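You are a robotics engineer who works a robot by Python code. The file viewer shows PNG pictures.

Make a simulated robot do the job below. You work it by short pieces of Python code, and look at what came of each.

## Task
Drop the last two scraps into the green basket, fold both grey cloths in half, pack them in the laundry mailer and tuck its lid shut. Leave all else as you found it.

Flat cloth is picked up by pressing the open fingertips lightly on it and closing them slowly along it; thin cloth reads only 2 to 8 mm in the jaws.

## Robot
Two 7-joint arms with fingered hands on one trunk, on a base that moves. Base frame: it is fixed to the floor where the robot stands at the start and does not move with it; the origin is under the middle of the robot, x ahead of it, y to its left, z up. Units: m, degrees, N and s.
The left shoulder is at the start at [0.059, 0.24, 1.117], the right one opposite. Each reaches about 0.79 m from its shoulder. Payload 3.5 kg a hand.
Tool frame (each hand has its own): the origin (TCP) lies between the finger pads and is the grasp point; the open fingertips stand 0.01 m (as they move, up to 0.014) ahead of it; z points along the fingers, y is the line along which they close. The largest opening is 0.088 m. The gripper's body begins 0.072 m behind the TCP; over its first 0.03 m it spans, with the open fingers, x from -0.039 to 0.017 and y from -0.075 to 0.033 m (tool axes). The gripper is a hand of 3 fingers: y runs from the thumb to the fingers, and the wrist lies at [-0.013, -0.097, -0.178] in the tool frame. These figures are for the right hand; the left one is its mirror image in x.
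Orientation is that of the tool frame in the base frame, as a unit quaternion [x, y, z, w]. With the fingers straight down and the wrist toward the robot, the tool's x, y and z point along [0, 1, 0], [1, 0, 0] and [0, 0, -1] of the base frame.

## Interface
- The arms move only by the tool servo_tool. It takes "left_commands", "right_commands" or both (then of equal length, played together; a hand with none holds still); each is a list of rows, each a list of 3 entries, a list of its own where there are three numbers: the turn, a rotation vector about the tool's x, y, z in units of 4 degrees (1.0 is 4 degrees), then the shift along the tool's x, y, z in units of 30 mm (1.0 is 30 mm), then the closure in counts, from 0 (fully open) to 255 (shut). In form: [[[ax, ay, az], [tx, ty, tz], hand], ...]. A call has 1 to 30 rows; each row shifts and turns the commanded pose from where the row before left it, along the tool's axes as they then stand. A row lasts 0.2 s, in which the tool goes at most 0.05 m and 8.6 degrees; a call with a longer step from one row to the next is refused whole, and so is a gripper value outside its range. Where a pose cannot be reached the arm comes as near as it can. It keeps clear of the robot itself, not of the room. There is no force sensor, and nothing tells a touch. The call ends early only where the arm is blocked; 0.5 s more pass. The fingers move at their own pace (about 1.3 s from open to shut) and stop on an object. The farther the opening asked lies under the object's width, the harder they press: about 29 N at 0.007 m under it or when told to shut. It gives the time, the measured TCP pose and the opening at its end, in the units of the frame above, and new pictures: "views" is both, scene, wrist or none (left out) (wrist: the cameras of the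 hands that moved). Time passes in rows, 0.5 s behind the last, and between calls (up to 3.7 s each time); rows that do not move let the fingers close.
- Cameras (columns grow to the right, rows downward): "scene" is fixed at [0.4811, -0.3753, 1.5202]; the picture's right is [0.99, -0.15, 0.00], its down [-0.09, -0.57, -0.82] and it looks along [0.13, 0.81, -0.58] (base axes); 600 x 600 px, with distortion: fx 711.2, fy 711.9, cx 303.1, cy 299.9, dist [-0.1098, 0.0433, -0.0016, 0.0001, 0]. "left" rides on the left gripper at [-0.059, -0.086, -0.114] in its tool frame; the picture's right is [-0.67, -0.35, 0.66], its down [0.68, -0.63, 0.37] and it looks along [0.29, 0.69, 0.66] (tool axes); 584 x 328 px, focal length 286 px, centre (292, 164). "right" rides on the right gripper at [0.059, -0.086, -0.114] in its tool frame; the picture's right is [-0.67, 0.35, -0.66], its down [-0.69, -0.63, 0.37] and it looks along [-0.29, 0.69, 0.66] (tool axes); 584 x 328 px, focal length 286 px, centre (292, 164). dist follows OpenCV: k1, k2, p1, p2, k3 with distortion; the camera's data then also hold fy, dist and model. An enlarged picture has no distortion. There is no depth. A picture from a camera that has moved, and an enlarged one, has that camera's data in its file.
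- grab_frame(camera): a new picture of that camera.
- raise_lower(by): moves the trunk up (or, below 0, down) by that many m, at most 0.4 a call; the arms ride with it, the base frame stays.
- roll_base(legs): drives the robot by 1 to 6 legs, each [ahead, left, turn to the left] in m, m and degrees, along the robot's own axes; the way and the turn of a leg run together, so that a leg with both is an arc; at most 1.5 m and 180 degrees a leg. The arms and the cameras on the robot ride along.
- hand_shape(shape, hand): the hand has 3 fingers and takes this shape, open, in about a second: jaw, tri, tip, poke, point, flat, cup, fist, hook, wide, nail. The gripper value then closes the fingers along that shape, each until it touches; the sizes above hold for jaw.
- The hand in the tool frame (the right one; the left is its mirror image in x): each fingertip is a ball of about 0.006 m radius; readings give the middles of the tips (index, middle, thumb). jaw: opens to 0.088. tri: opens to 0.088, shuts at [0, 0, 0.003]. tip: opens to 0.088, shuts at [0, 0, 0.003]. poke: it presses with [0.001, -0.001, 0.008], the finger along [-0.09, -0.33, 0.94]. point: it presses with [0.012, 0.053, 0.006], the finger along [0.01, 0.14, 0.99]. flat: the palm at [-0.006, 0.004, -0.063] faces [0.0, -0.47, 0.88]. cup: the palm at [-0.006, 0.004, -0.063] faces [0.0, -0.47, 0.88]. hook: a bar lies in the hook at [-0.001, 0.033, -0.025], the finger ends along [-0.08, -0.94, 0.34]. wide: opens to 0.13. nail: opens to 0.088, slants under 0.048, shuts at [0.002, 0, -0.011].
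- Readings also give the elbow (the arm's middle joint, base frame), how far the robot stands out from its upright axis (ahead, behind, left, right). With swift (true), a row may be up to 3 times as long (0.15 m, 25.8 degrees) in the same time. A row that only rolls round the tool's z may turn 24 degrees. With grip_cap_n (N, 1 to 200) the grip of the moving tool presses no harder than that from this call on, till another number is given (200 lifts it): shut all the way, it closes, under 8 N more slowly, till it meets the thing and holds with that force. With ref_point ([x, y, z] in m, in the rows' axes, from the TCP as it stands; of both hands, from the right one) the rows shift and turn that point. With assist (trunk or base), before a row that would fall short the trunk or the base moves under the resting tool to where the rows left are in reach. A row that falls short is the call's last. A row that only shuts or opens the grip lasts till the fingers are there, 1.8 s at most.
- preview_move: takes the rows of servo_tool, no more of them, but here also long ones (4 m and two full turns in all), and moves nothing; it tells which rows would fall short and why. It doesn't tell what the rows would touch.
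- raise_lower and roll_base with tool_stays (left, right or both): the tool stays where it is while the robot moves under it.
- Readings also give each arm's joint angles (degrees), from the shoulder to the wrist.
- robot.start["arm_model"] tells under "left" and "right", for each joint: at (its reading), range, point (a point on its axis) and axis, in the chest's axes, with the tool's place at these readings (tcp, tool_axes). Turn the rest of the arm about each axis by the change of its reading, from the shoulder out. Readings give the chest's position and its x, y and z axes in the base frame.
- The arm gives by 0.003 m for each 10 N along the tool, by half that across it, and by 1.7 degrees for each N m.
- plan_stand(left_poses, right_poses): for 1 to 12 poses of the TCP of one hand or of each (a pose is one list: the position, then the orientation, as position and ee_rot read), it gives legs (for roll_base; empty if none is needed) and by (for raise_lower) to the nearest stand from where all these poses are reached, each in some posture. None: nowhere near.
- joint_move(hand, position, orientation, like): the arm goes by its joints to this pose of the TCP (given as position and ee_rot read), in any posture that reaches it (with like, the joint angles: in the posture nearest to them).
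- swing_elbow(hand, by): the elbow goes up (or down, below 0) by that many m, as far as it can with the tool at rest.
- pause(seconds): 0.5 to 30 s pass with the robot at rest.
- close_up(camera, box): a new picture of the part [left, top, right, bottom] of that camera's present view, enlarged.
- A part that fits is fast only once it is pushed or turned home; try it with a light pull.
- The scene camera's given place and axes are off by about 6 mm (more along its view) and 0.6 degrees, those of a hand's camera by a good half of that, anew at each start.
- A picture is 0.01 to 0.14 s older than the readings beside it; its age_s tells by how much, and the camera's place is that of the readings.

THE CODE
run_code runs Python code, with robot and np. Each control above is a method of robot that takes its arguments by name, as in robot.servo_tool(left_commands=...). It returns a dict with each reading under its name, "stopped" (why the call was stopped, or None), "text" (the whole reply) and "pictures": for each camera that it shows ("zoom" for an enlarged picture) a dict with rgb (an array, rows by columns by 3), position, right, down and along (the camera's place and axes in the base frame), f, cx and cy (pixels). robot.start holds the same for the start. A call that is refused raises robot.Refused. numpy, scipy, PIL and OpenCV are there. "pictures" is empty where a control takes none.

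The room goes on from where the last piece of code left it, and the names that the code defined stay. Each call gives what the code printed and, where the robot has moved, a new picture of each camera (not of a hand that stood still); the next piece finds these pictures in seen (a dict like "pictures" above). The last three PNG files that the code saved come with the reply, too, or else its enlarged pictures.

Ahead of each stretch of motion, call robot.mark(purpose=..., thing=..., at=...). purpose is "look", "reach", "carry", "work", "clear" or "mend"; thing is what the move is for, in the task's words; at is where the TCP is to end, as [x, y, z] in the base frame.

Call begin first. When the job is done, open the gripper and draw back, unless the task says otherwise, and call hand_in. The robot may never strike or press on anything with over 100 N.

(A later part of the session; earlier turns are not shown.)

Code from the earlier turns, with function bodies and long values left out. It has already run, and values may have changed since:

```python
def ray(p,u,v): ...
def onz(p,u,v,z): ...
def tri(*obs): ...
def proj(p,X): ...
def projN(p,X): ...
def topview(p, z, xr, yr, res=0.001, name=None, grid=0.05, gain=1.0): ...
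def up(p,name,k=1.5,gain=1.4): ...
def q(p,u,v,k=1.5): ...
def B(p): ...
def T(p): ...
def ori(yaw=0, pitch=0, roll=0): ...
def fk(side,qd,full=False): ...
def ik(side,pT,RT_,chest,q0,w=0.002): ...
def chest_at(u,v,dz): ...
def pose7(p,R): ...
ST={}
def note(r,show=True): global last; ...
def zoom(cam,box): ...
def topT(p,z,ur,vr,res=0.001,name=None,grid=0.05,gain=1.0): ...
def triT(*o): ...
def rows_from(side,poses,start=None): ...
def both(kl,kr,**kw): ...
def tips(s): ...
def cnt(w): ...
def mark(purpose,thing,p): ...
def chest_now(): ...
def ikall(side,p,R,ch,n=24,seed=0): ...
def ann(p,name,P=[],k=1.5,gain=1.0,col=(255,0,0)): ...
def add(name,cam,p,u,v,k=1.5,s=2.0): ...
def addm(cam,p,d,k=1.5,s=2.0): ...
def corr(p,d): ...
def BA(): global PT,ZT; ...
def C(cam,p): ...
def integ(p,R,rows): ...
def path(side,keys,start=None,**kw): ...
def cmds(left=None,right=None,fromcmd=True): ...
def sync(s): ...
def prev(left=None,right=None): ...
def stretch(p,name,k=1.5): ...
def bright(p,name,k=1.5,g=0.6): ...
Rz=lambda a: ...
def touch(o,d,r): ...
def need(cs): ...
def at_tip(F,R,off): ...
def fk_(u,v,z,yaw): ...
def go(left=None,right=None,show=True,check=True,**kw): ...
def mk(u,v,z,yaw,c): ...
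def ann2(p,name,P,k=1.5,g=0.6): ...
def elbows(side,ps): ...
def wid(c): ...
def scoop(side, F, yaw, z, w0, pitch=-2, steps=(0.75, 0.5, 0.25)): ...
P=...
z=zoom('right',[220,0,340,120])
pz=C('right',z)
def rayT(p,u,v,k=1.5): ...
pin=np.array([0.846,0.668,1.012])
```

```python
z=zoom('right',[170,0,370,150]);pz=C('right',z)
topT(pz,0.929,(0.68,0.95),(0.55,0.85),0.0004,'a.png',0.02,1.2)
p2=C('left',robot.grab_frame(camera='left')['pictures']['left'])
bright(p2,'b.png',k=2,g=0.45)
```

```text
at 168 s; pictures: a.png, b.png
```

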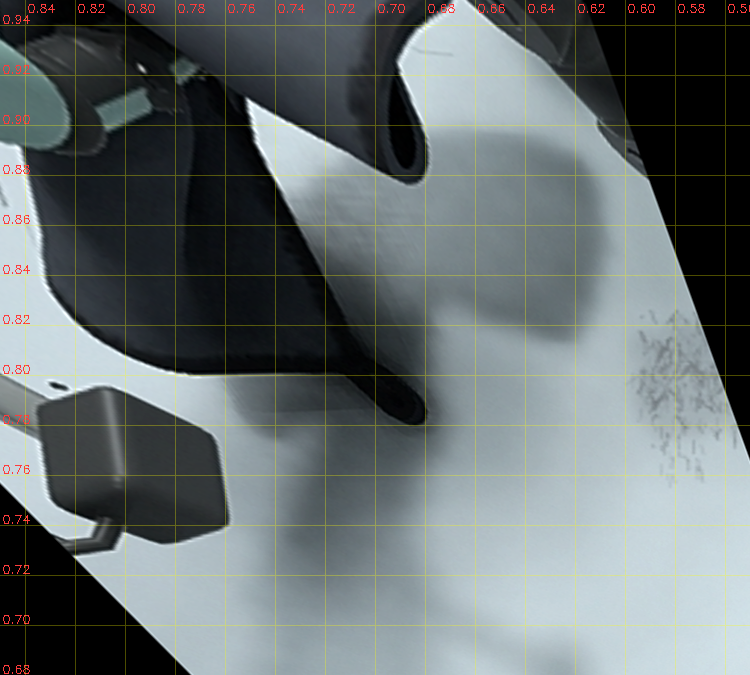

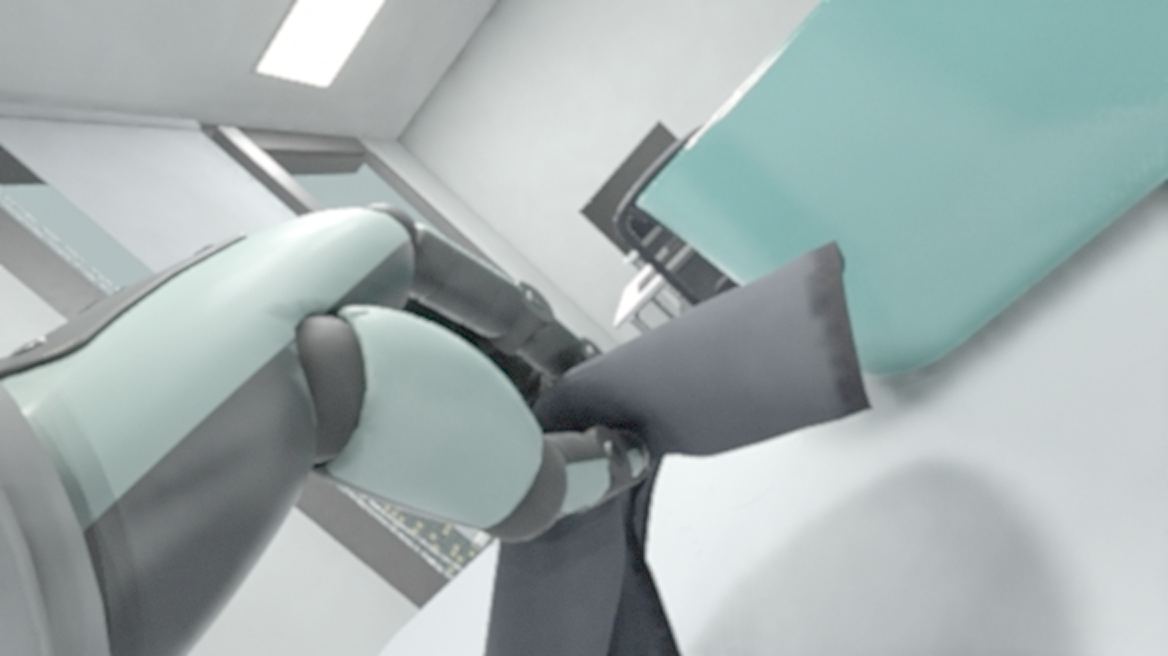

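```python
mark('work','grey cloth',(0.735,0.615,0.949))
P=path('left',[((0.815,0.652,0.998),ori(0,38),255),((0.775,0.632,0.975),ori(0,38),255),((0.75,0.62,0.958),ori(0,38),255),((0.735,0.615,0.949),ori(0,38),255)],v=0.016,w=6)
r=go(left=P,views='both')
z=zoom('right',[130,0,370,200]);bright(z,'a.png',g=0.5)
z=zoom('scene',[200,130,350,280]);bright(z,'c.png',g=0.5)
```

```text
left p [0.7374 0.6144 0.9473] ypr [-0.1 37.8  0.2] w 0.006 err [ 2.4 -0.6 -1.7] 0.3 q [23.9, 24.6, -52.6, 119.8, -9.5, -90.4, 92.7] el [0.44 0.89 0.96] 
   tips [[0.7439, 0.6087, 0.9496], [0.7444, 0.6235, 0.9491], [0.7328, 0.6133, 0.942]]
at 170 s; pictures: scene, left, a.png, c.png
```

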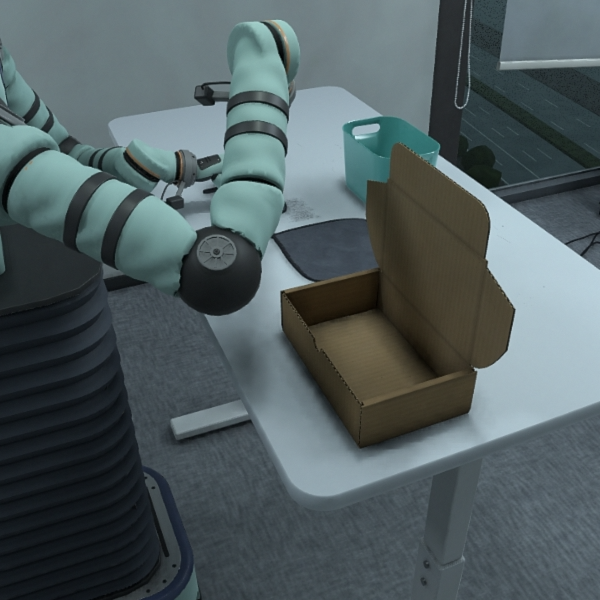

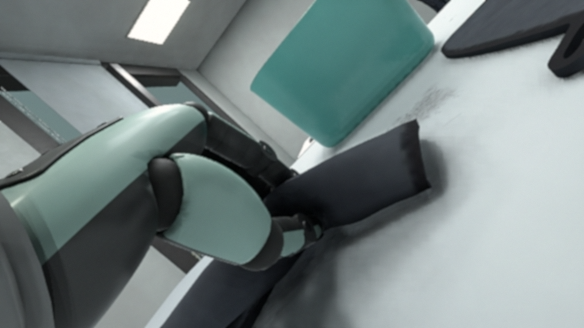

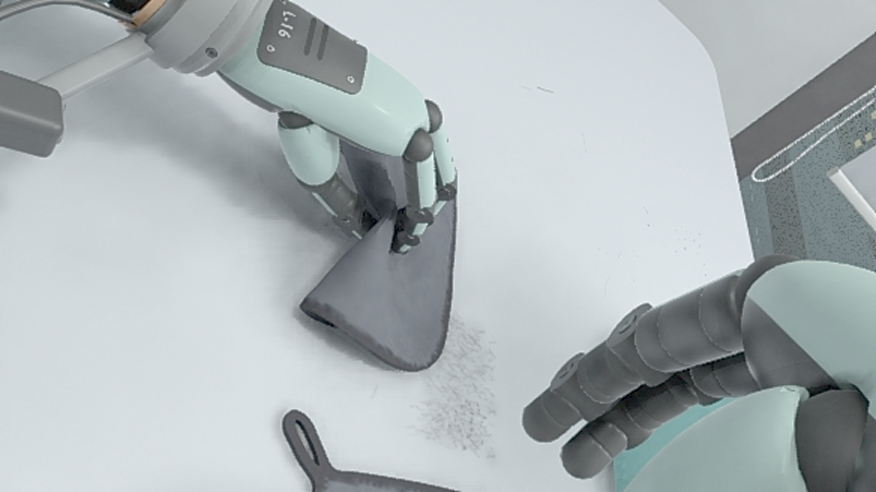

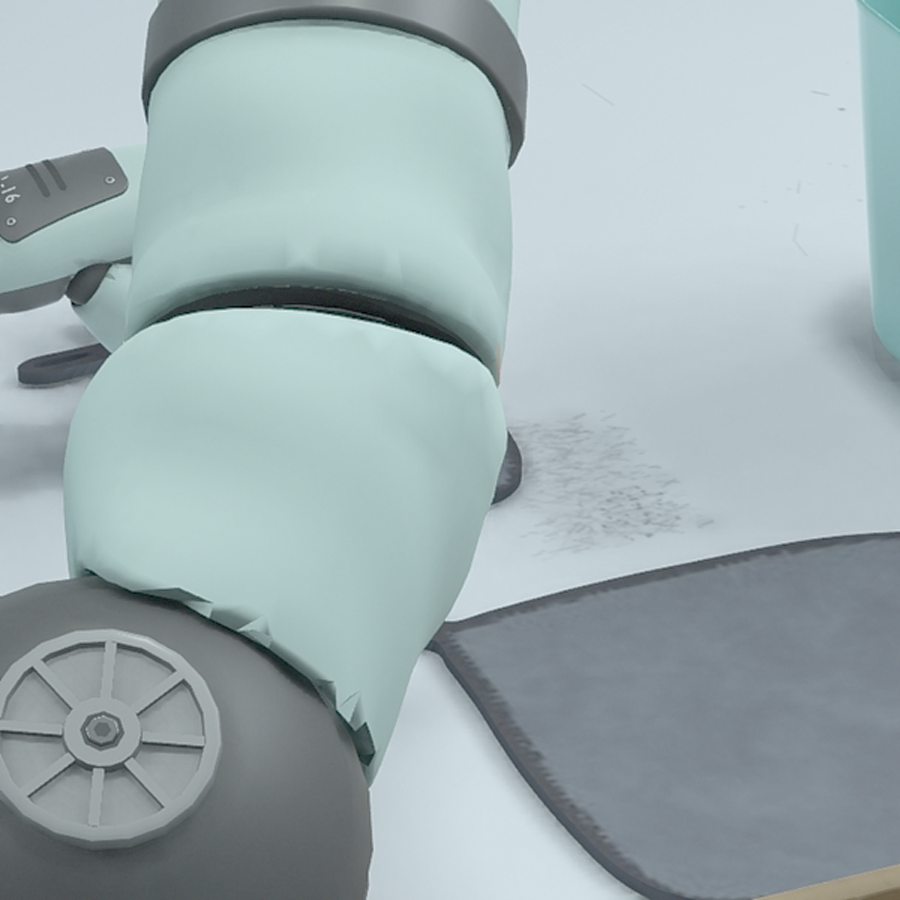

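```python
z=zoom('left',[100,180,400,328]);bright(z,'a.png',g=0.4)
z2=zoom('scene',[180,150,260,230]);bright(z2,'c.png',g=0.5)
z3=zoom('right',[190,40,300,140]);bright(z3,'b.png',g=0.5)
ps=C('scene',z2)
print(z2['rgb'].shape)
```

```text
(600, 600, 3)
at 170 s; pictures: a.png, c.png, b.png
```

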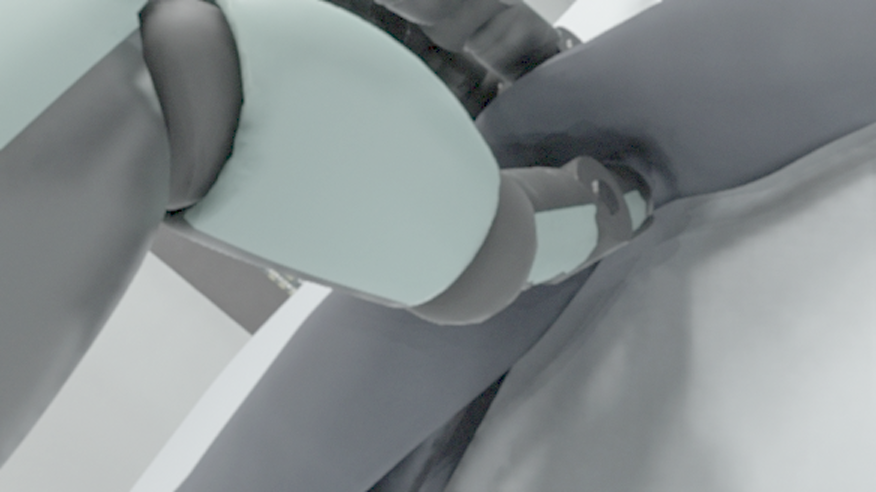

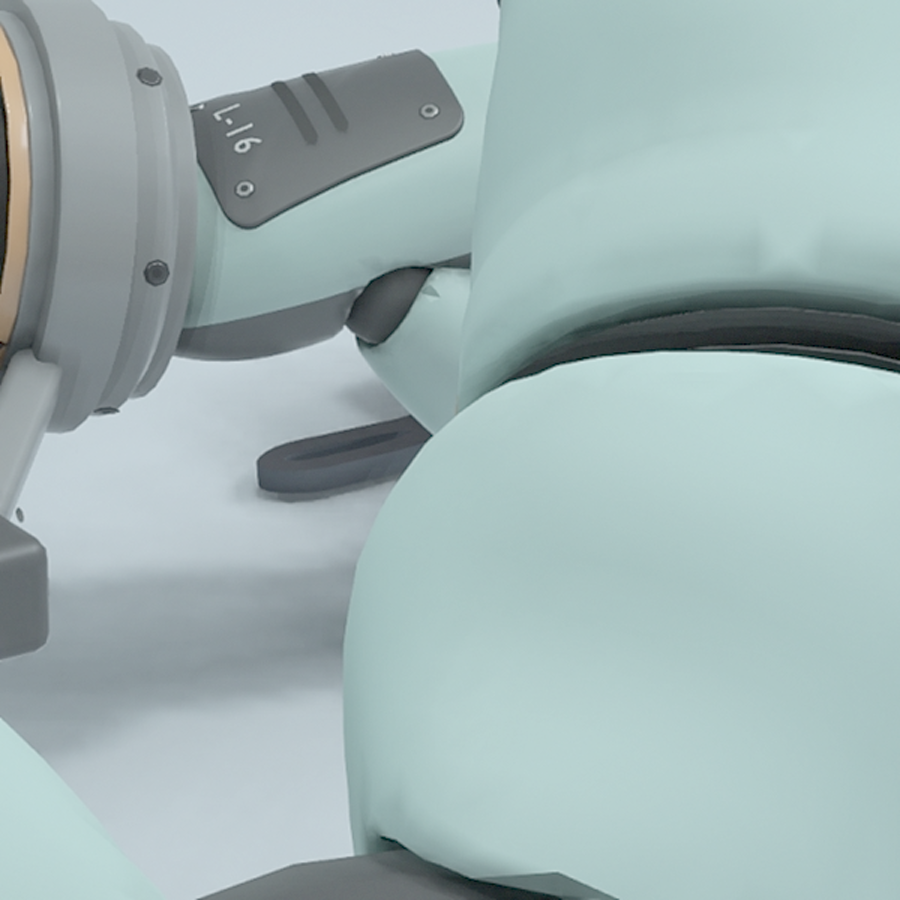

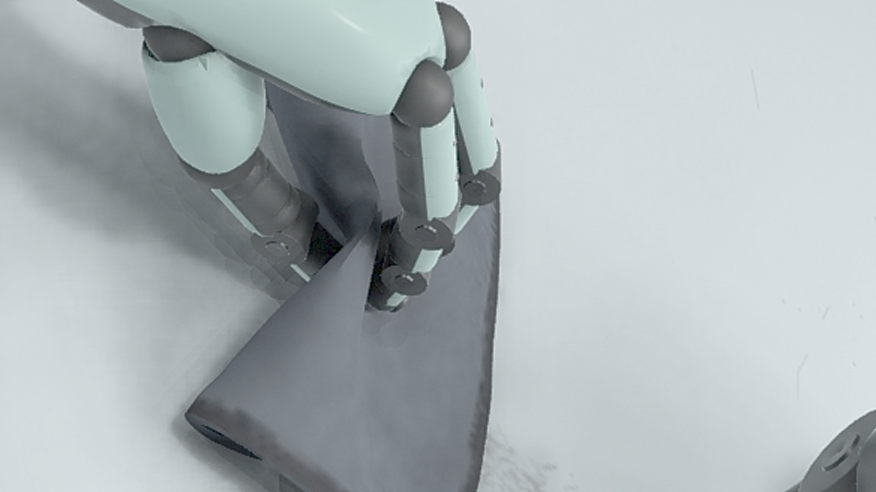

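```python
mark('mend','grey cloth',(0.85,0.66,1.05))
P=path('left',[((0.742,0.62,1.01),ori(0,35,10),255),((0.78,0.635,1.05),ori(-5,35,18),255),((0.85,0.66,1.05),ori(-10,35,20),255)],v=0.03,w=6)
r=go(left=P,views='both')
z=zoom('right',[190,0,390,130]);bright(z,'a.png',g=0.5)
z2=zoom('scene',[220,70,360,210]);bright(z2,'c.png',g=0.5)
bright(r['pictures']['left'],'b.png',k=2,g=0.45)
```

```text
left p [0.852  0.6608 1.0461] ypr [-10.2  34.5  20.2] w 0.0055 err [ 2.   0.8 -3.9] 0.5 q [44.2, 33.1, -40.3, 112.0, 19.1, -85.2, 62.1] el [0.53 0.91 1.05] 
   tips [[0.8576, 0.6537, 1.0459], [0.8604, 0.6675, 1.0505], [0.8481, 0.6635, 1.0406]]
at 173 s; pictures: scene, left, a.png, c.png, b.png
```

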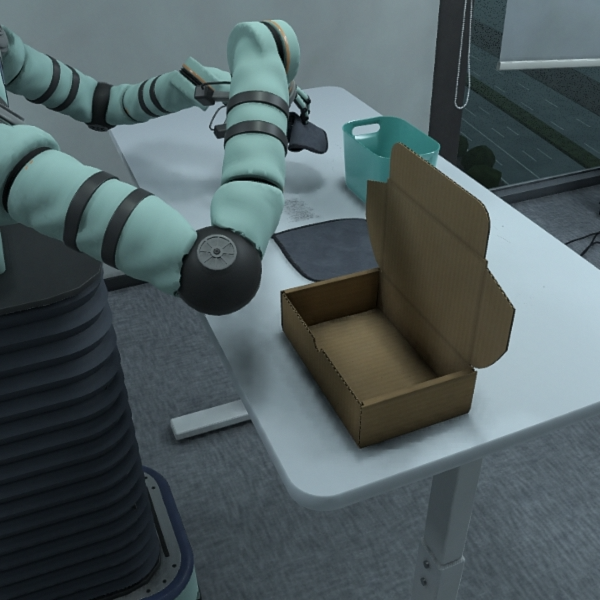

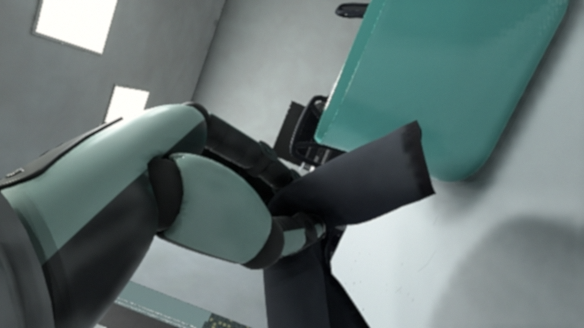

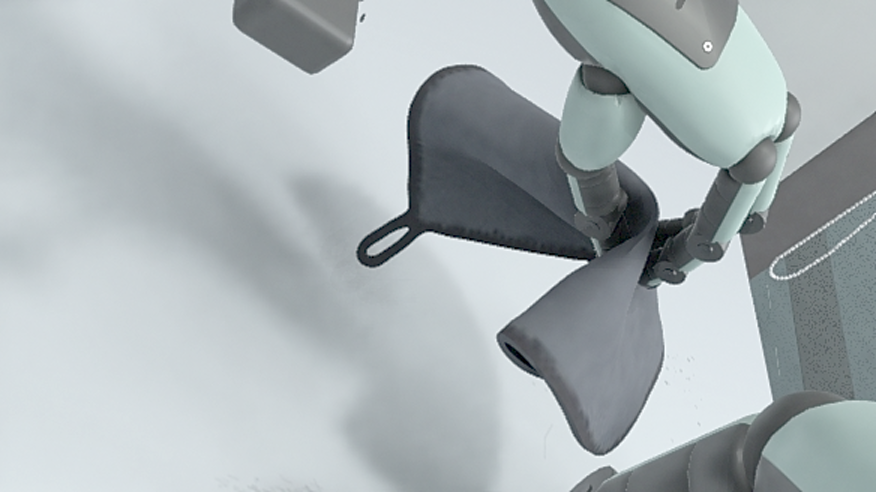

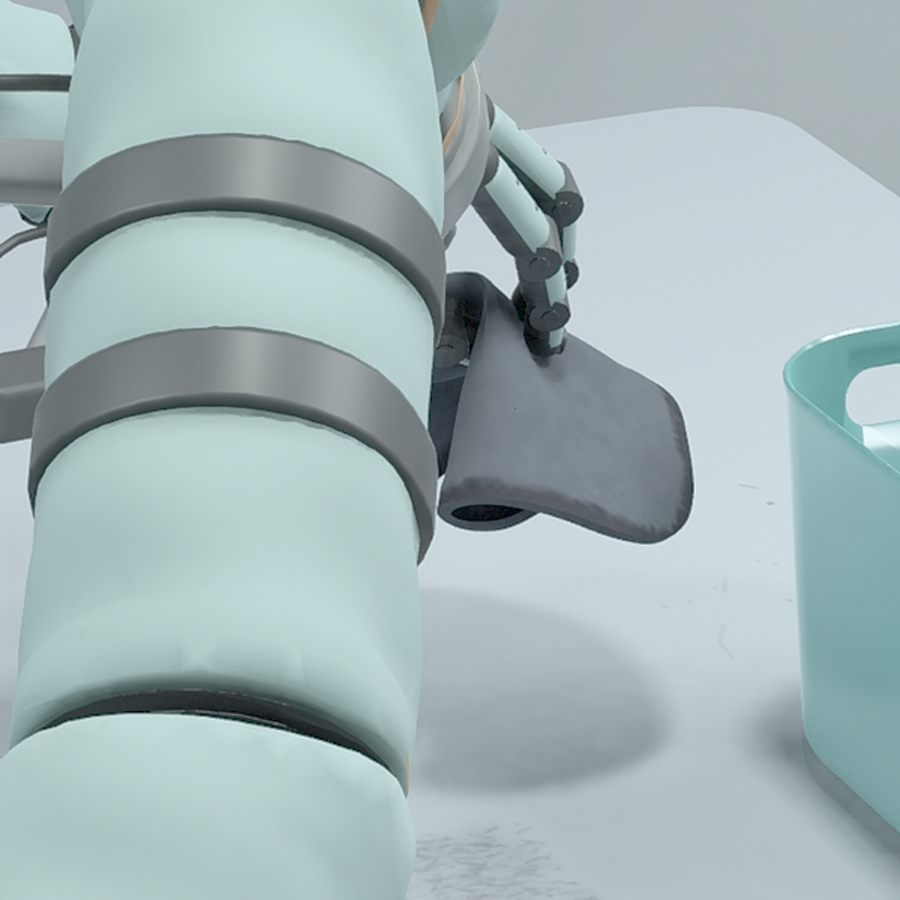

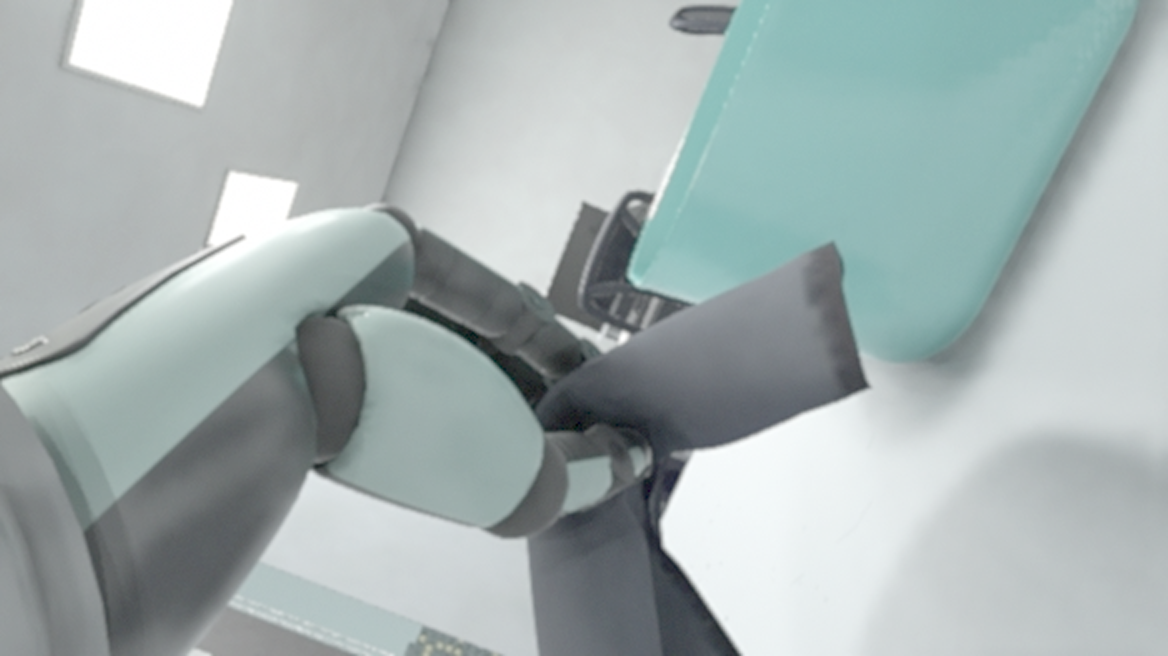

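```python
pz=C('right',z)
pin=ST['left']['p']+np.array([0.002,0,-0.002])
for nm,(u,v) in [('loopcorner',(418,222)),('creasecorner',(440,75)),('looptip',(365,262)),('valley',(412,150))]:
    o,e=rayT(pz,u,v)
    print(nm)
    for zz in (0.94,0.96,0.98,1.0,1.02,1.04):
        X=o+e*(zz-o[2])/e[2];print('   ',X.round(3),round(np.linalg.norm(X-pin),3))
topT(pz,0.929,(0.72,0.96),(0.57,0.85),0.0004,'a.png',0.02,1.2)
print(pz['position'],T(pz['position']))
```

```text
loopcorner
    [0.842 0.757 0.94 ] 0.142
    [0.825 0.728 0.96 ] 0.112
    [0.808 0.7   0.98 ] 0.088
    [0.79  0.671 1.   ] 0.078
    [0.773 0.642 1.02 ] 0.087
    [0.756 0.613 1.04 ] 0.109
creasecorner
    [0.86  0.876 0.94 ] 0.239
    [0.841 0.839 0.96 ] 0.197
    [0.822 0.801 0.98 ] 0.157
    [0.804 0.764 1.   ] 0.123
    [0.785 0.726 1.02 ] 0.098
    [0.767 0.689 1.04 ] 0.092
looptip
    [0.812 0.712 0.94 ] 0.124
    [0.797 0.687 0.96 ] 0.105
    [0.782 0.661 0.98 ] 0.097
    [0.767 0.636 1.   ] 0.101
    [0.752 0.61  1.02 ] 0.117
    [0.737 0.585 1.04 ] 0.14
valley
    [0.839 0.803 0.94 ] 0.177
    [0.822 0.771 0.96 ] 0.142
    [0.805 0.739 0.98 ] 0.112
    [0.788 0.707 1.   ] 0.092
    [0.771 0.675 1.02 ] 0.087
    [0.754 0.642 1.04 ] 0.102
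[0.5029 0.4961 1.2137] [0.6061 0.3628 1.2137]
at 173 s; pictures: a.png
```

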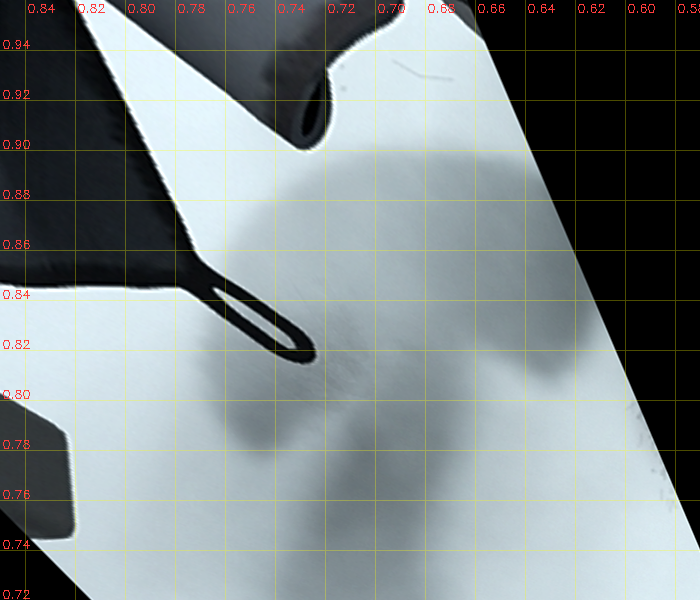

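```python
mark('work','grey cloth',(0.70,0.615,0.949))
P=path('left',[((0.85,0.66,1.042),ori(-10,48,20),255),((0.80,0.645,1.014),ori(-10,48,20),255),((0.755,0.63,0.987),ori(-10,45,17),255)],v=0.018,w=6)
P2=path('left',[((0.72,0.62,0.965),ori(-5,40,8),255),((0.70,0.615,0.949),ori(0,38,0),255),((0.66,0.615,0.96),ori(0,38,0),150)],start=P[-1],v=0.018,w=6)
print(prev(left=P+P2))
r=go(left=P,views='both')
z=zoom('right',[150,0,370,150]);bright(z,'a.png',g=0.5)
z2=zoom('scene',[180,110,320,250]);bright(z2,'c.png',g=0.5)
bright(r['pictures']['left'],'b.png',k=2,g=0.45)
```

```text
True
left p [0.7571 0.6296 0.9857] ypr [-10.2  44.6  17.4] w 0.0052 err [ 2.1 -0.4 -1.3] 0.5 q [26.2, 31.0, -50.2, 122.9, -11.8, -78.1, 71.2] el [0.45 0.91 0.98] 
   tips [[0.7621, 0.6223, 0.9869], [0.7637, 0.6371, 0.9906], [0.7541, 0.632, 0.9795]]
at 176 s; pictures: scene, left, a.png, c.png, b.png
```

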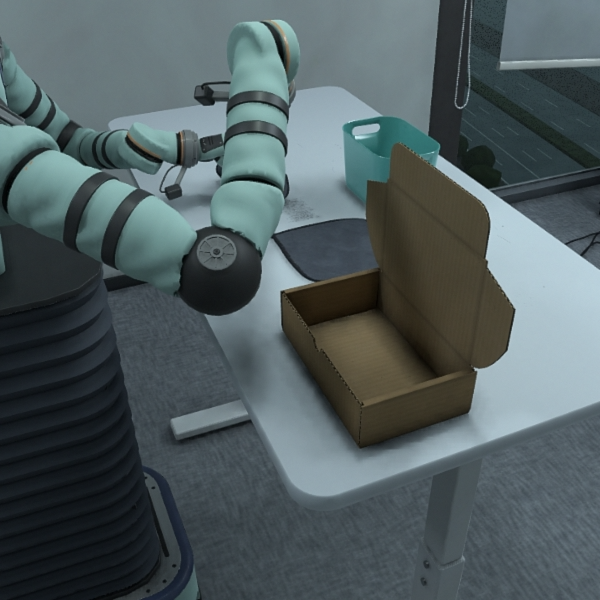

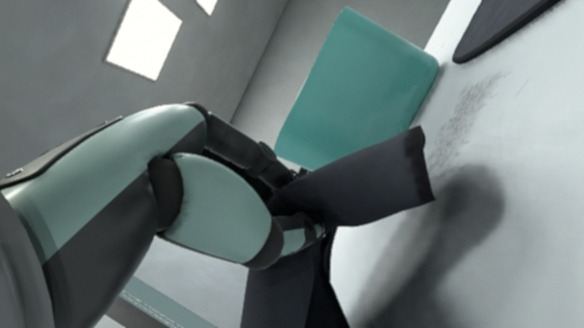

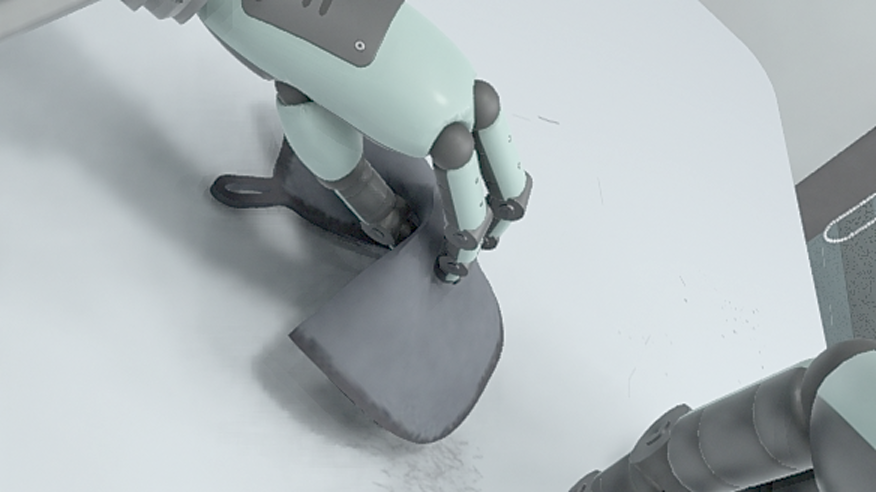

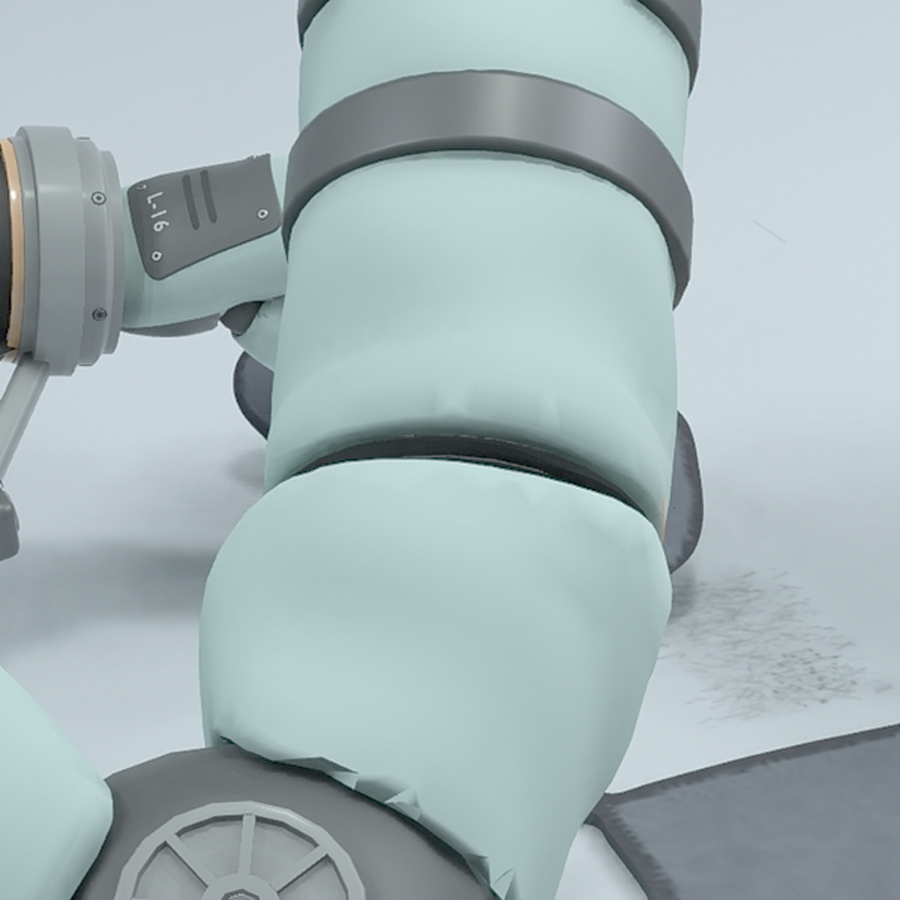

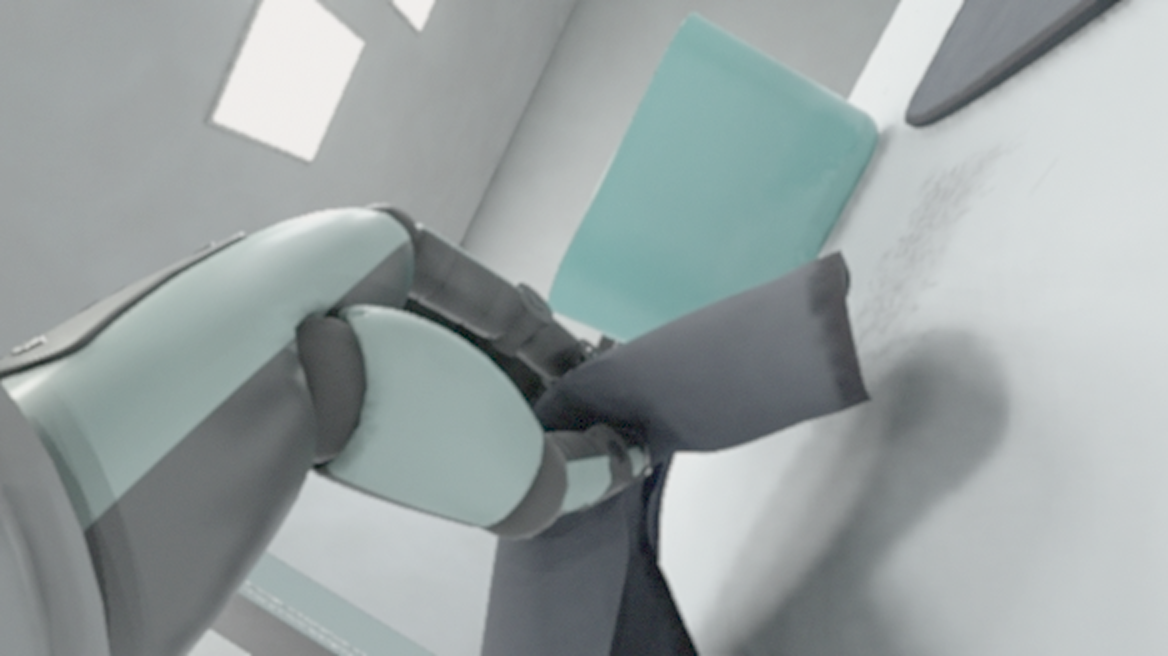

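```python
mark('mend','grey cloth',(0.715,0.68,1.0))
P=path('left',[((0.745,0.625,0.962),ori(-3,40,6),255),((0.742,0.625,0.949),ori(0,38,0),255)],v=0.015,w=6)
P+=[(np.array([0.738,0.625,0.950]),ori(0,38),215),(np.array([0.728,0.625,0.954]),ori(0,38),170),(np.array([0.712,0.625,0.958]),ori(0,38),cnt(.045)),(np.array([0.695,0.625,0.962]),ori(0,36),cnt(.055))]
P+=path('left',[((0.69,0.64,0.99),ori(0,24),cnt(.07)),((0.715,0.68,1.0),ori(0,10),0)],start=P[-1],v=0.025,w=7)
r=go(left=P,views='both')
z=zoom('right',[130,0,370,170]);bright(z,'a.png',g=0.5)
z2=zoom('scene',[160,110,320,270]);bright(z2,'c.png',g=0.5)
bright(r['pictures']['left'],'b.png',k=2,g=0.45)
```

```text
left p [0.7174 0.6805 0.9984] ypr [-0.1  9.7  0.1] w 0.0762 err [ 2.4  0.5 -1.6] 0.3 q [22.7, 8.5, -18.8, 130.7, 39.7, -128.3, 70.2] el [0.43 0.81 0.95] 
   tips [[0.7606, 0.6754, 1.002], [0.7602, 0.6894, 1.0033], [0.6741, 0.6803, 0.9887]]
at 180 s; pictures: scene, left, a.png, c.png, b.png
```

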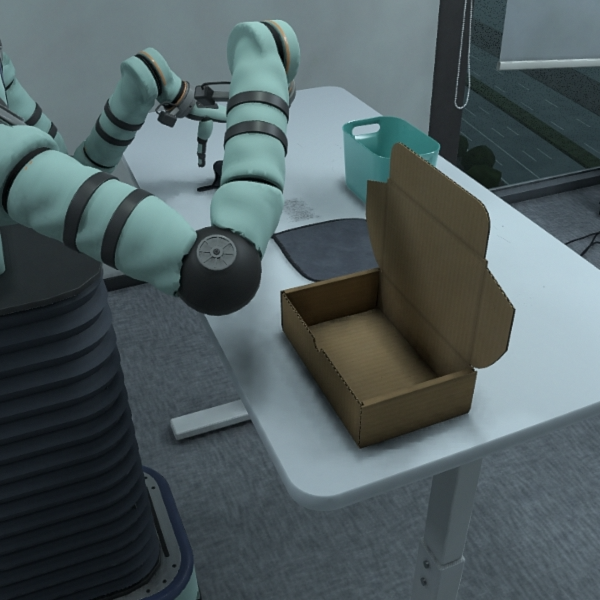

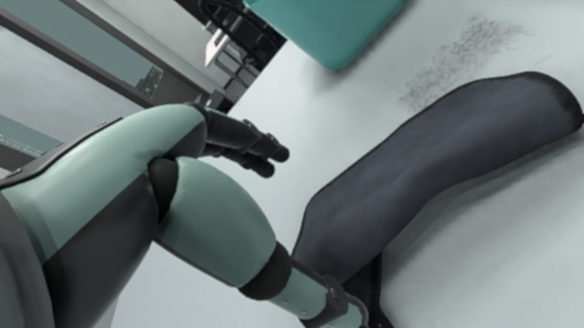

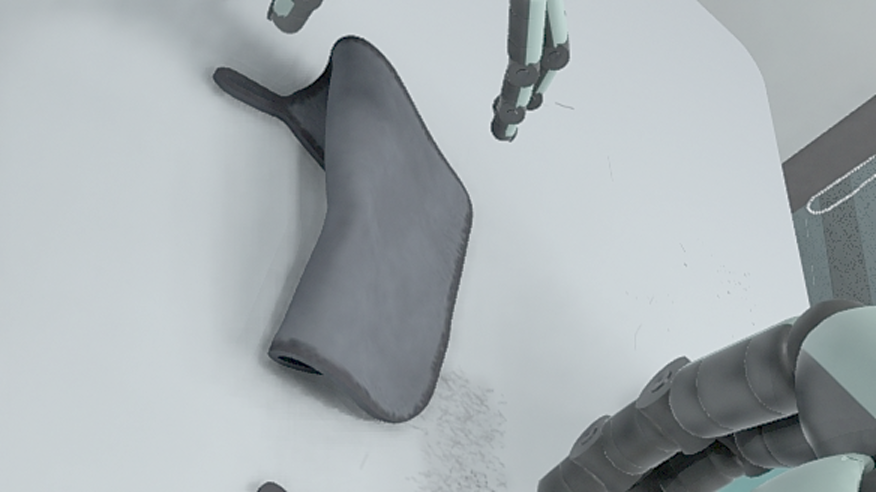

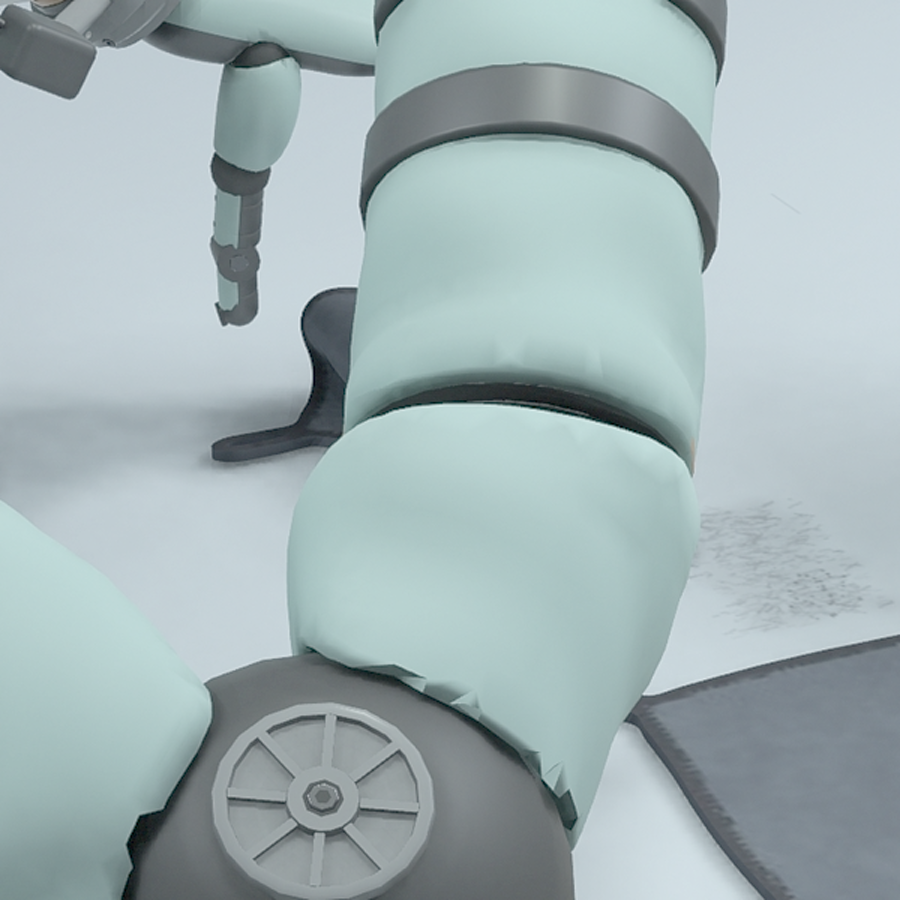

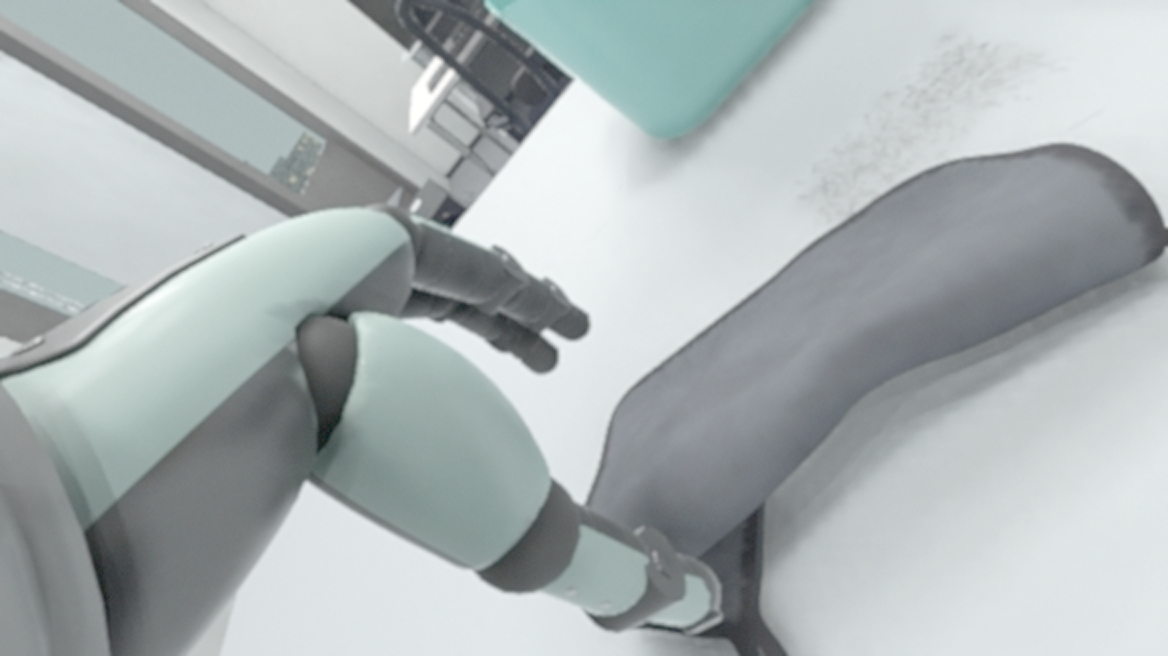

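```python
pr=C('right',z);ps=C('scene',z2);pl=C('left',r['pictures']['left'])
print('looptip',triT(q(pr,217,75),q(ps,213,448)))
print('corner',triT(q(pr,285,108),q(ps,300,436)))
print('top',triT(q(pr,347,38),q(ps,325,290)))
print('nearleg',triT(q(pr,329,68),q(ps,314,375)))
for nm,(u,v),zz in [('looptip',(217,75),.932),('corner',(285,108),.933),('farleft',(468,197),.934),('farright',(405,420),.937),('creaseright',(270,352),.94),('hemunder',(325,168),.933)]:
    print(nm,T(onz(*q(pr,u,v),zz)).round(3))
topT(pr,0.935,(0.64,0.84),(0.50,0.80),0.0004,'a.png',0.02,1.6)
topT(pl,0.935,(0.64,0.84),(0.50,0.80),0.0004,'b.png',0.02,1.6)
```

```text
looptip (array([0.6573, 0.6894, 0.9382]), [0.0015, 0.0015])
corner (array([0.6903, 0.7011, 0.931 ]), [0.0015, 0.0015])
top (array([0.6983, 0.6972, 0.9838]), [0.0024, 0.0024])
nearleg (array([0.7084, 0.7446, 0.9313]), [0.0011, 0.0011])
looptip [0.66  0.696 0.932]
corner [0.691 0.698 0.933]
farleft [0.795 0.709 0.934]
farright [0.764 0.552 0.937]
creaseright [0.7   0.558 0.94 ]
hemunder [0.714 0.675 0.933]
at 180 s; pictures: a.png, b.png
```

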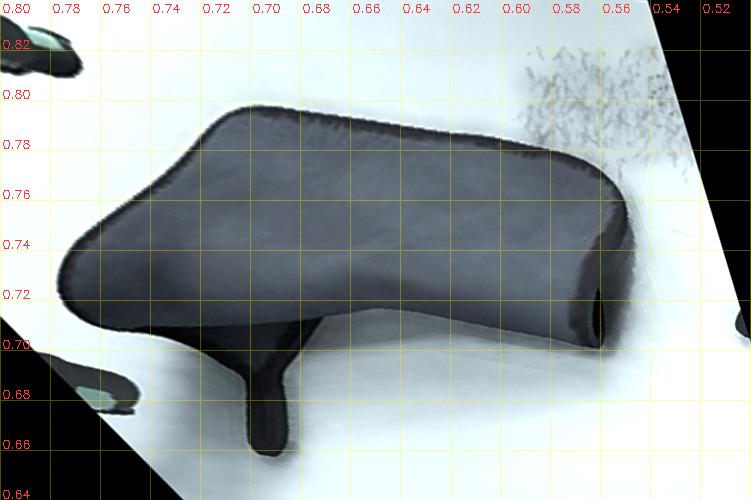

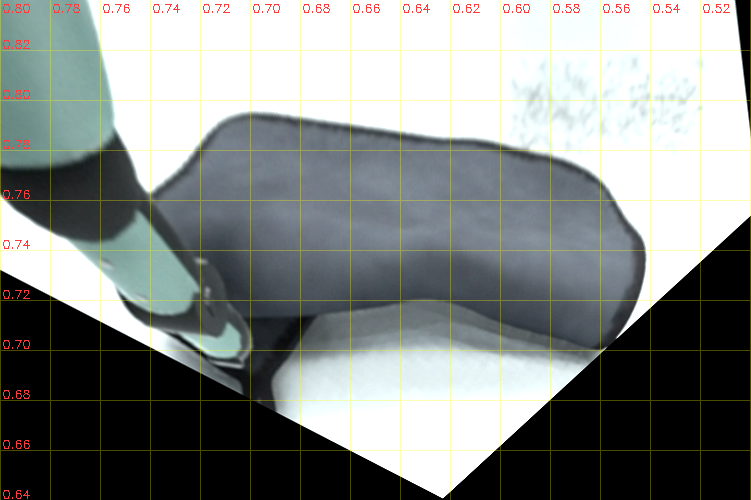

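```python
mark('mend','grey cloth',(0.76,0.685,0.941))
S=scoop('left',(0.770,0.684),-6,0.941,0.088,pitch=0,steps=(0.85,0.7,0.55,0.4,0.25,0.12))
P=path('left',[(S[0][0]+np.array([0,0,0.025]),ori(-6,2),0),(S[0][0],S[0][1],0)],v=0.018,w=6)+S[1:]
P[-1]=(P[-1][0],P[-1][1],255)
P+=[P[-1]]
print([(p.round(3),c) for p,R,c in P])
r=go(left=P,views='both',grip_cap_n=8)
z=zoom('right',[130,0,370,170]);bright(z,'a.png',g=0.5)
z2=zoom('scene',[160,110,320,270]);bright(z2,'c.png',g=0.5)
bright(r['pictures']['left'],'b.png',k=2,g=0.45)
```

```text
[(array([0.717, 0.683, 0.993]), 0.0), (array([0.719, 0.688, 0.979]), 0.0), (array([0.72 , 0.689, 0.964]), 0.0), (array([0.72 , 0.689, 0.949]), 0.0), (array([0.72 , 0.689, 0.941]), 0.0), (array([0.727, 0.689, 0.941]), 38.25000000000001), (array([0.733, 0.688, 0.941]), 76.50000000000001), (array([0.74 , 0.687, 0.941]), 114.74999999999999), (array([0.747, 0.686, 0.941]), 153.0), (array([0.753, 0.686, 0.941]), 191.25), (array([0.759, 0.685, 0.941]), 224.4), (array([0.762, 0.685, 0.941]), 255), (array([0.762, 0.685, 0.941]), 255)]
left p [0.7639 0.6862 0.9398] ypr [-5.7  0.   0.3] w 0.0241 err [ 1.8  1.4 -1.2] 0.4 q [27.9, 15.3, -18.2, 112.5, 47.4, -115.5, 63.4] el [0.46 0.85 0.97] 
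   tips [[0.7767, 0.6802, 0.9379], [0.7831, 0.6934, 0.9374], [0.754, 0.6865, 0.9392]]
at 184 s; pictures: scene, left, a.png, c.png, b.png
```

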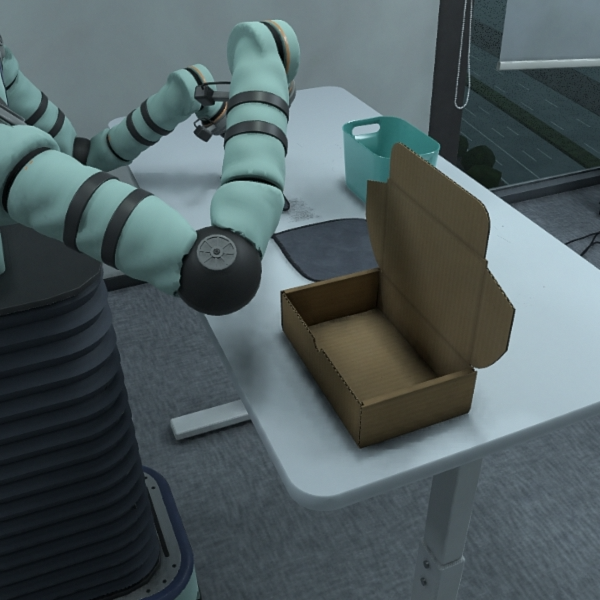

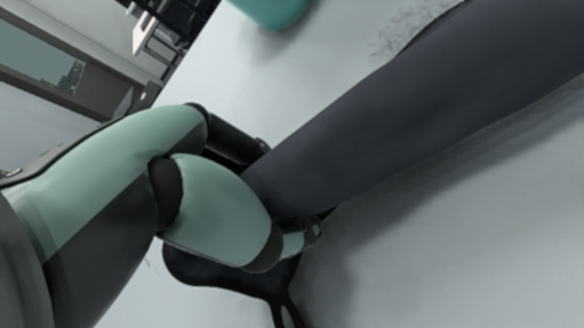

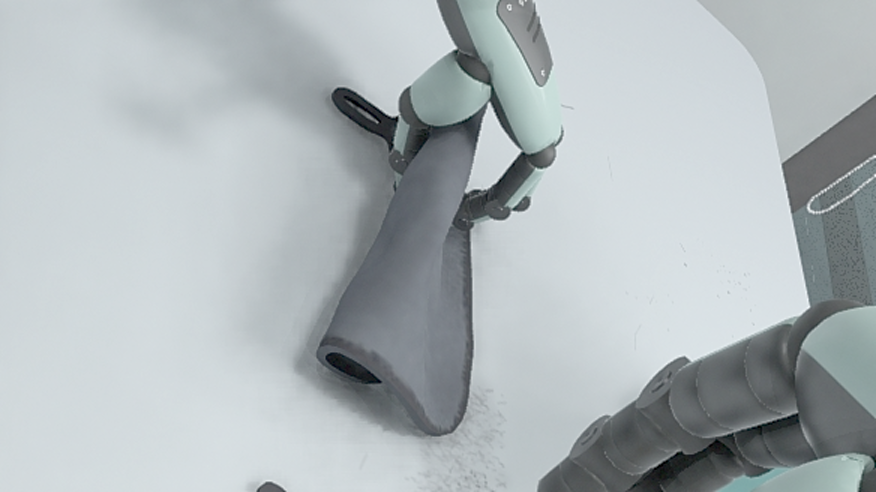

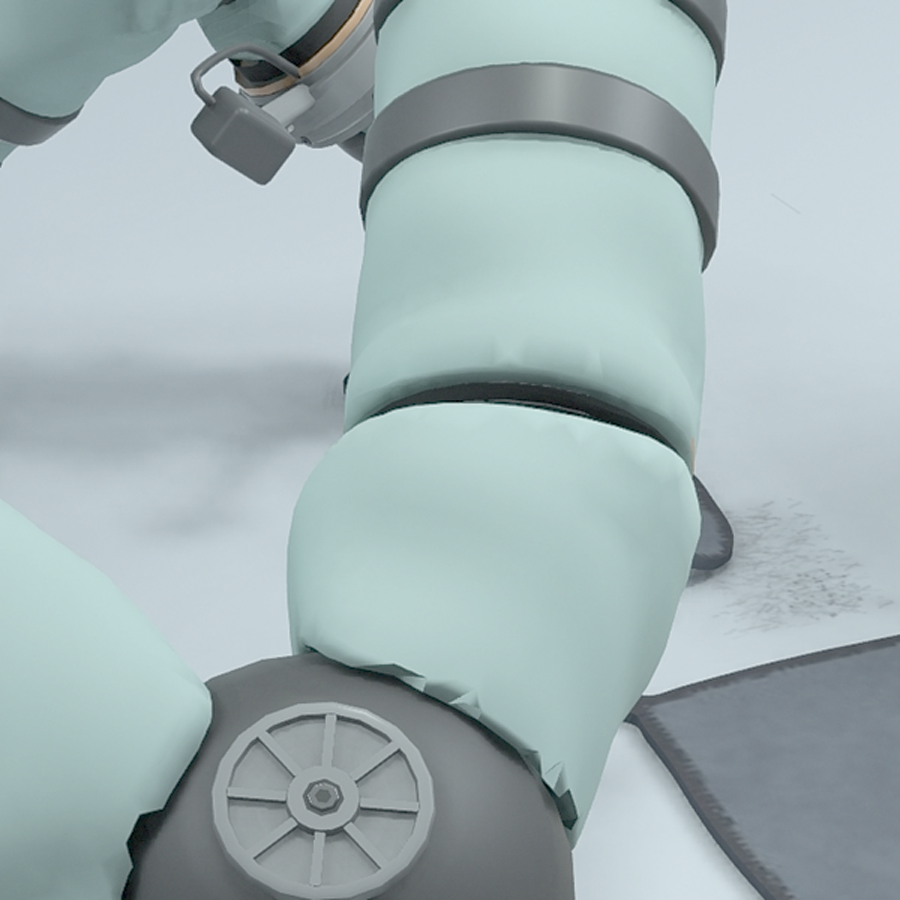

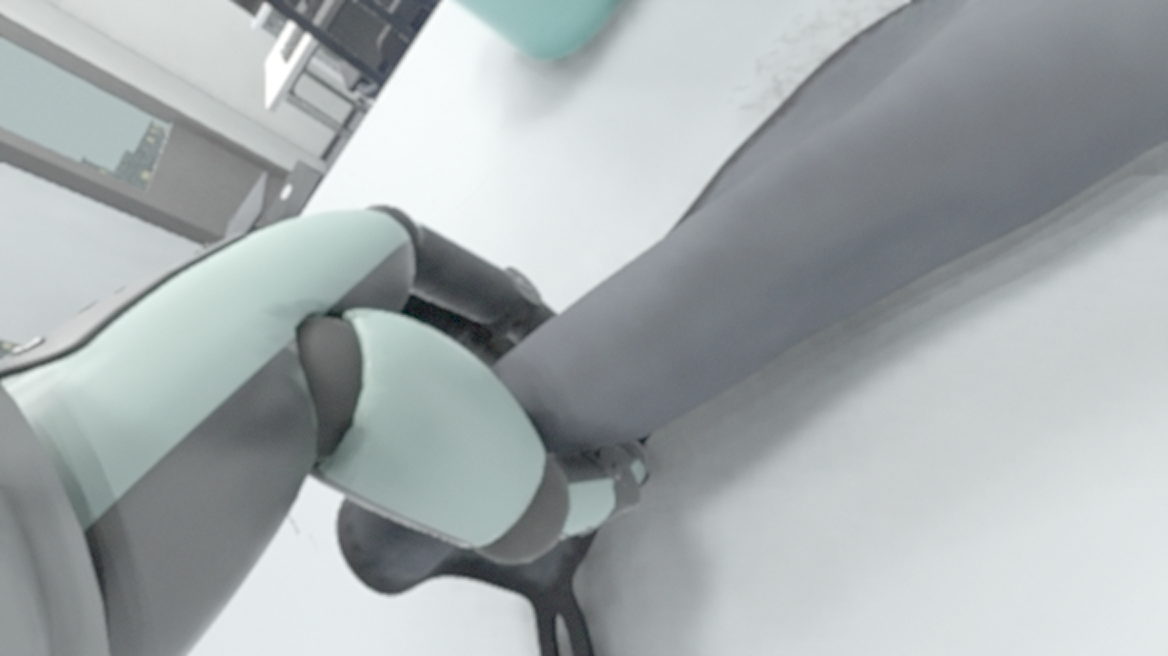

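```python
z=zoom('left',[150,160,400,328]);bright(z,'a.png',g=0.4)
z3=zoom('right',[210,10,310,100]);bright(z3,'b.png',g=0.4)
r=robot.grab_frame(camera='left');print(r['text'][:900])
```

```text
taken
at 184 s; pictures: a.png, b.png
```

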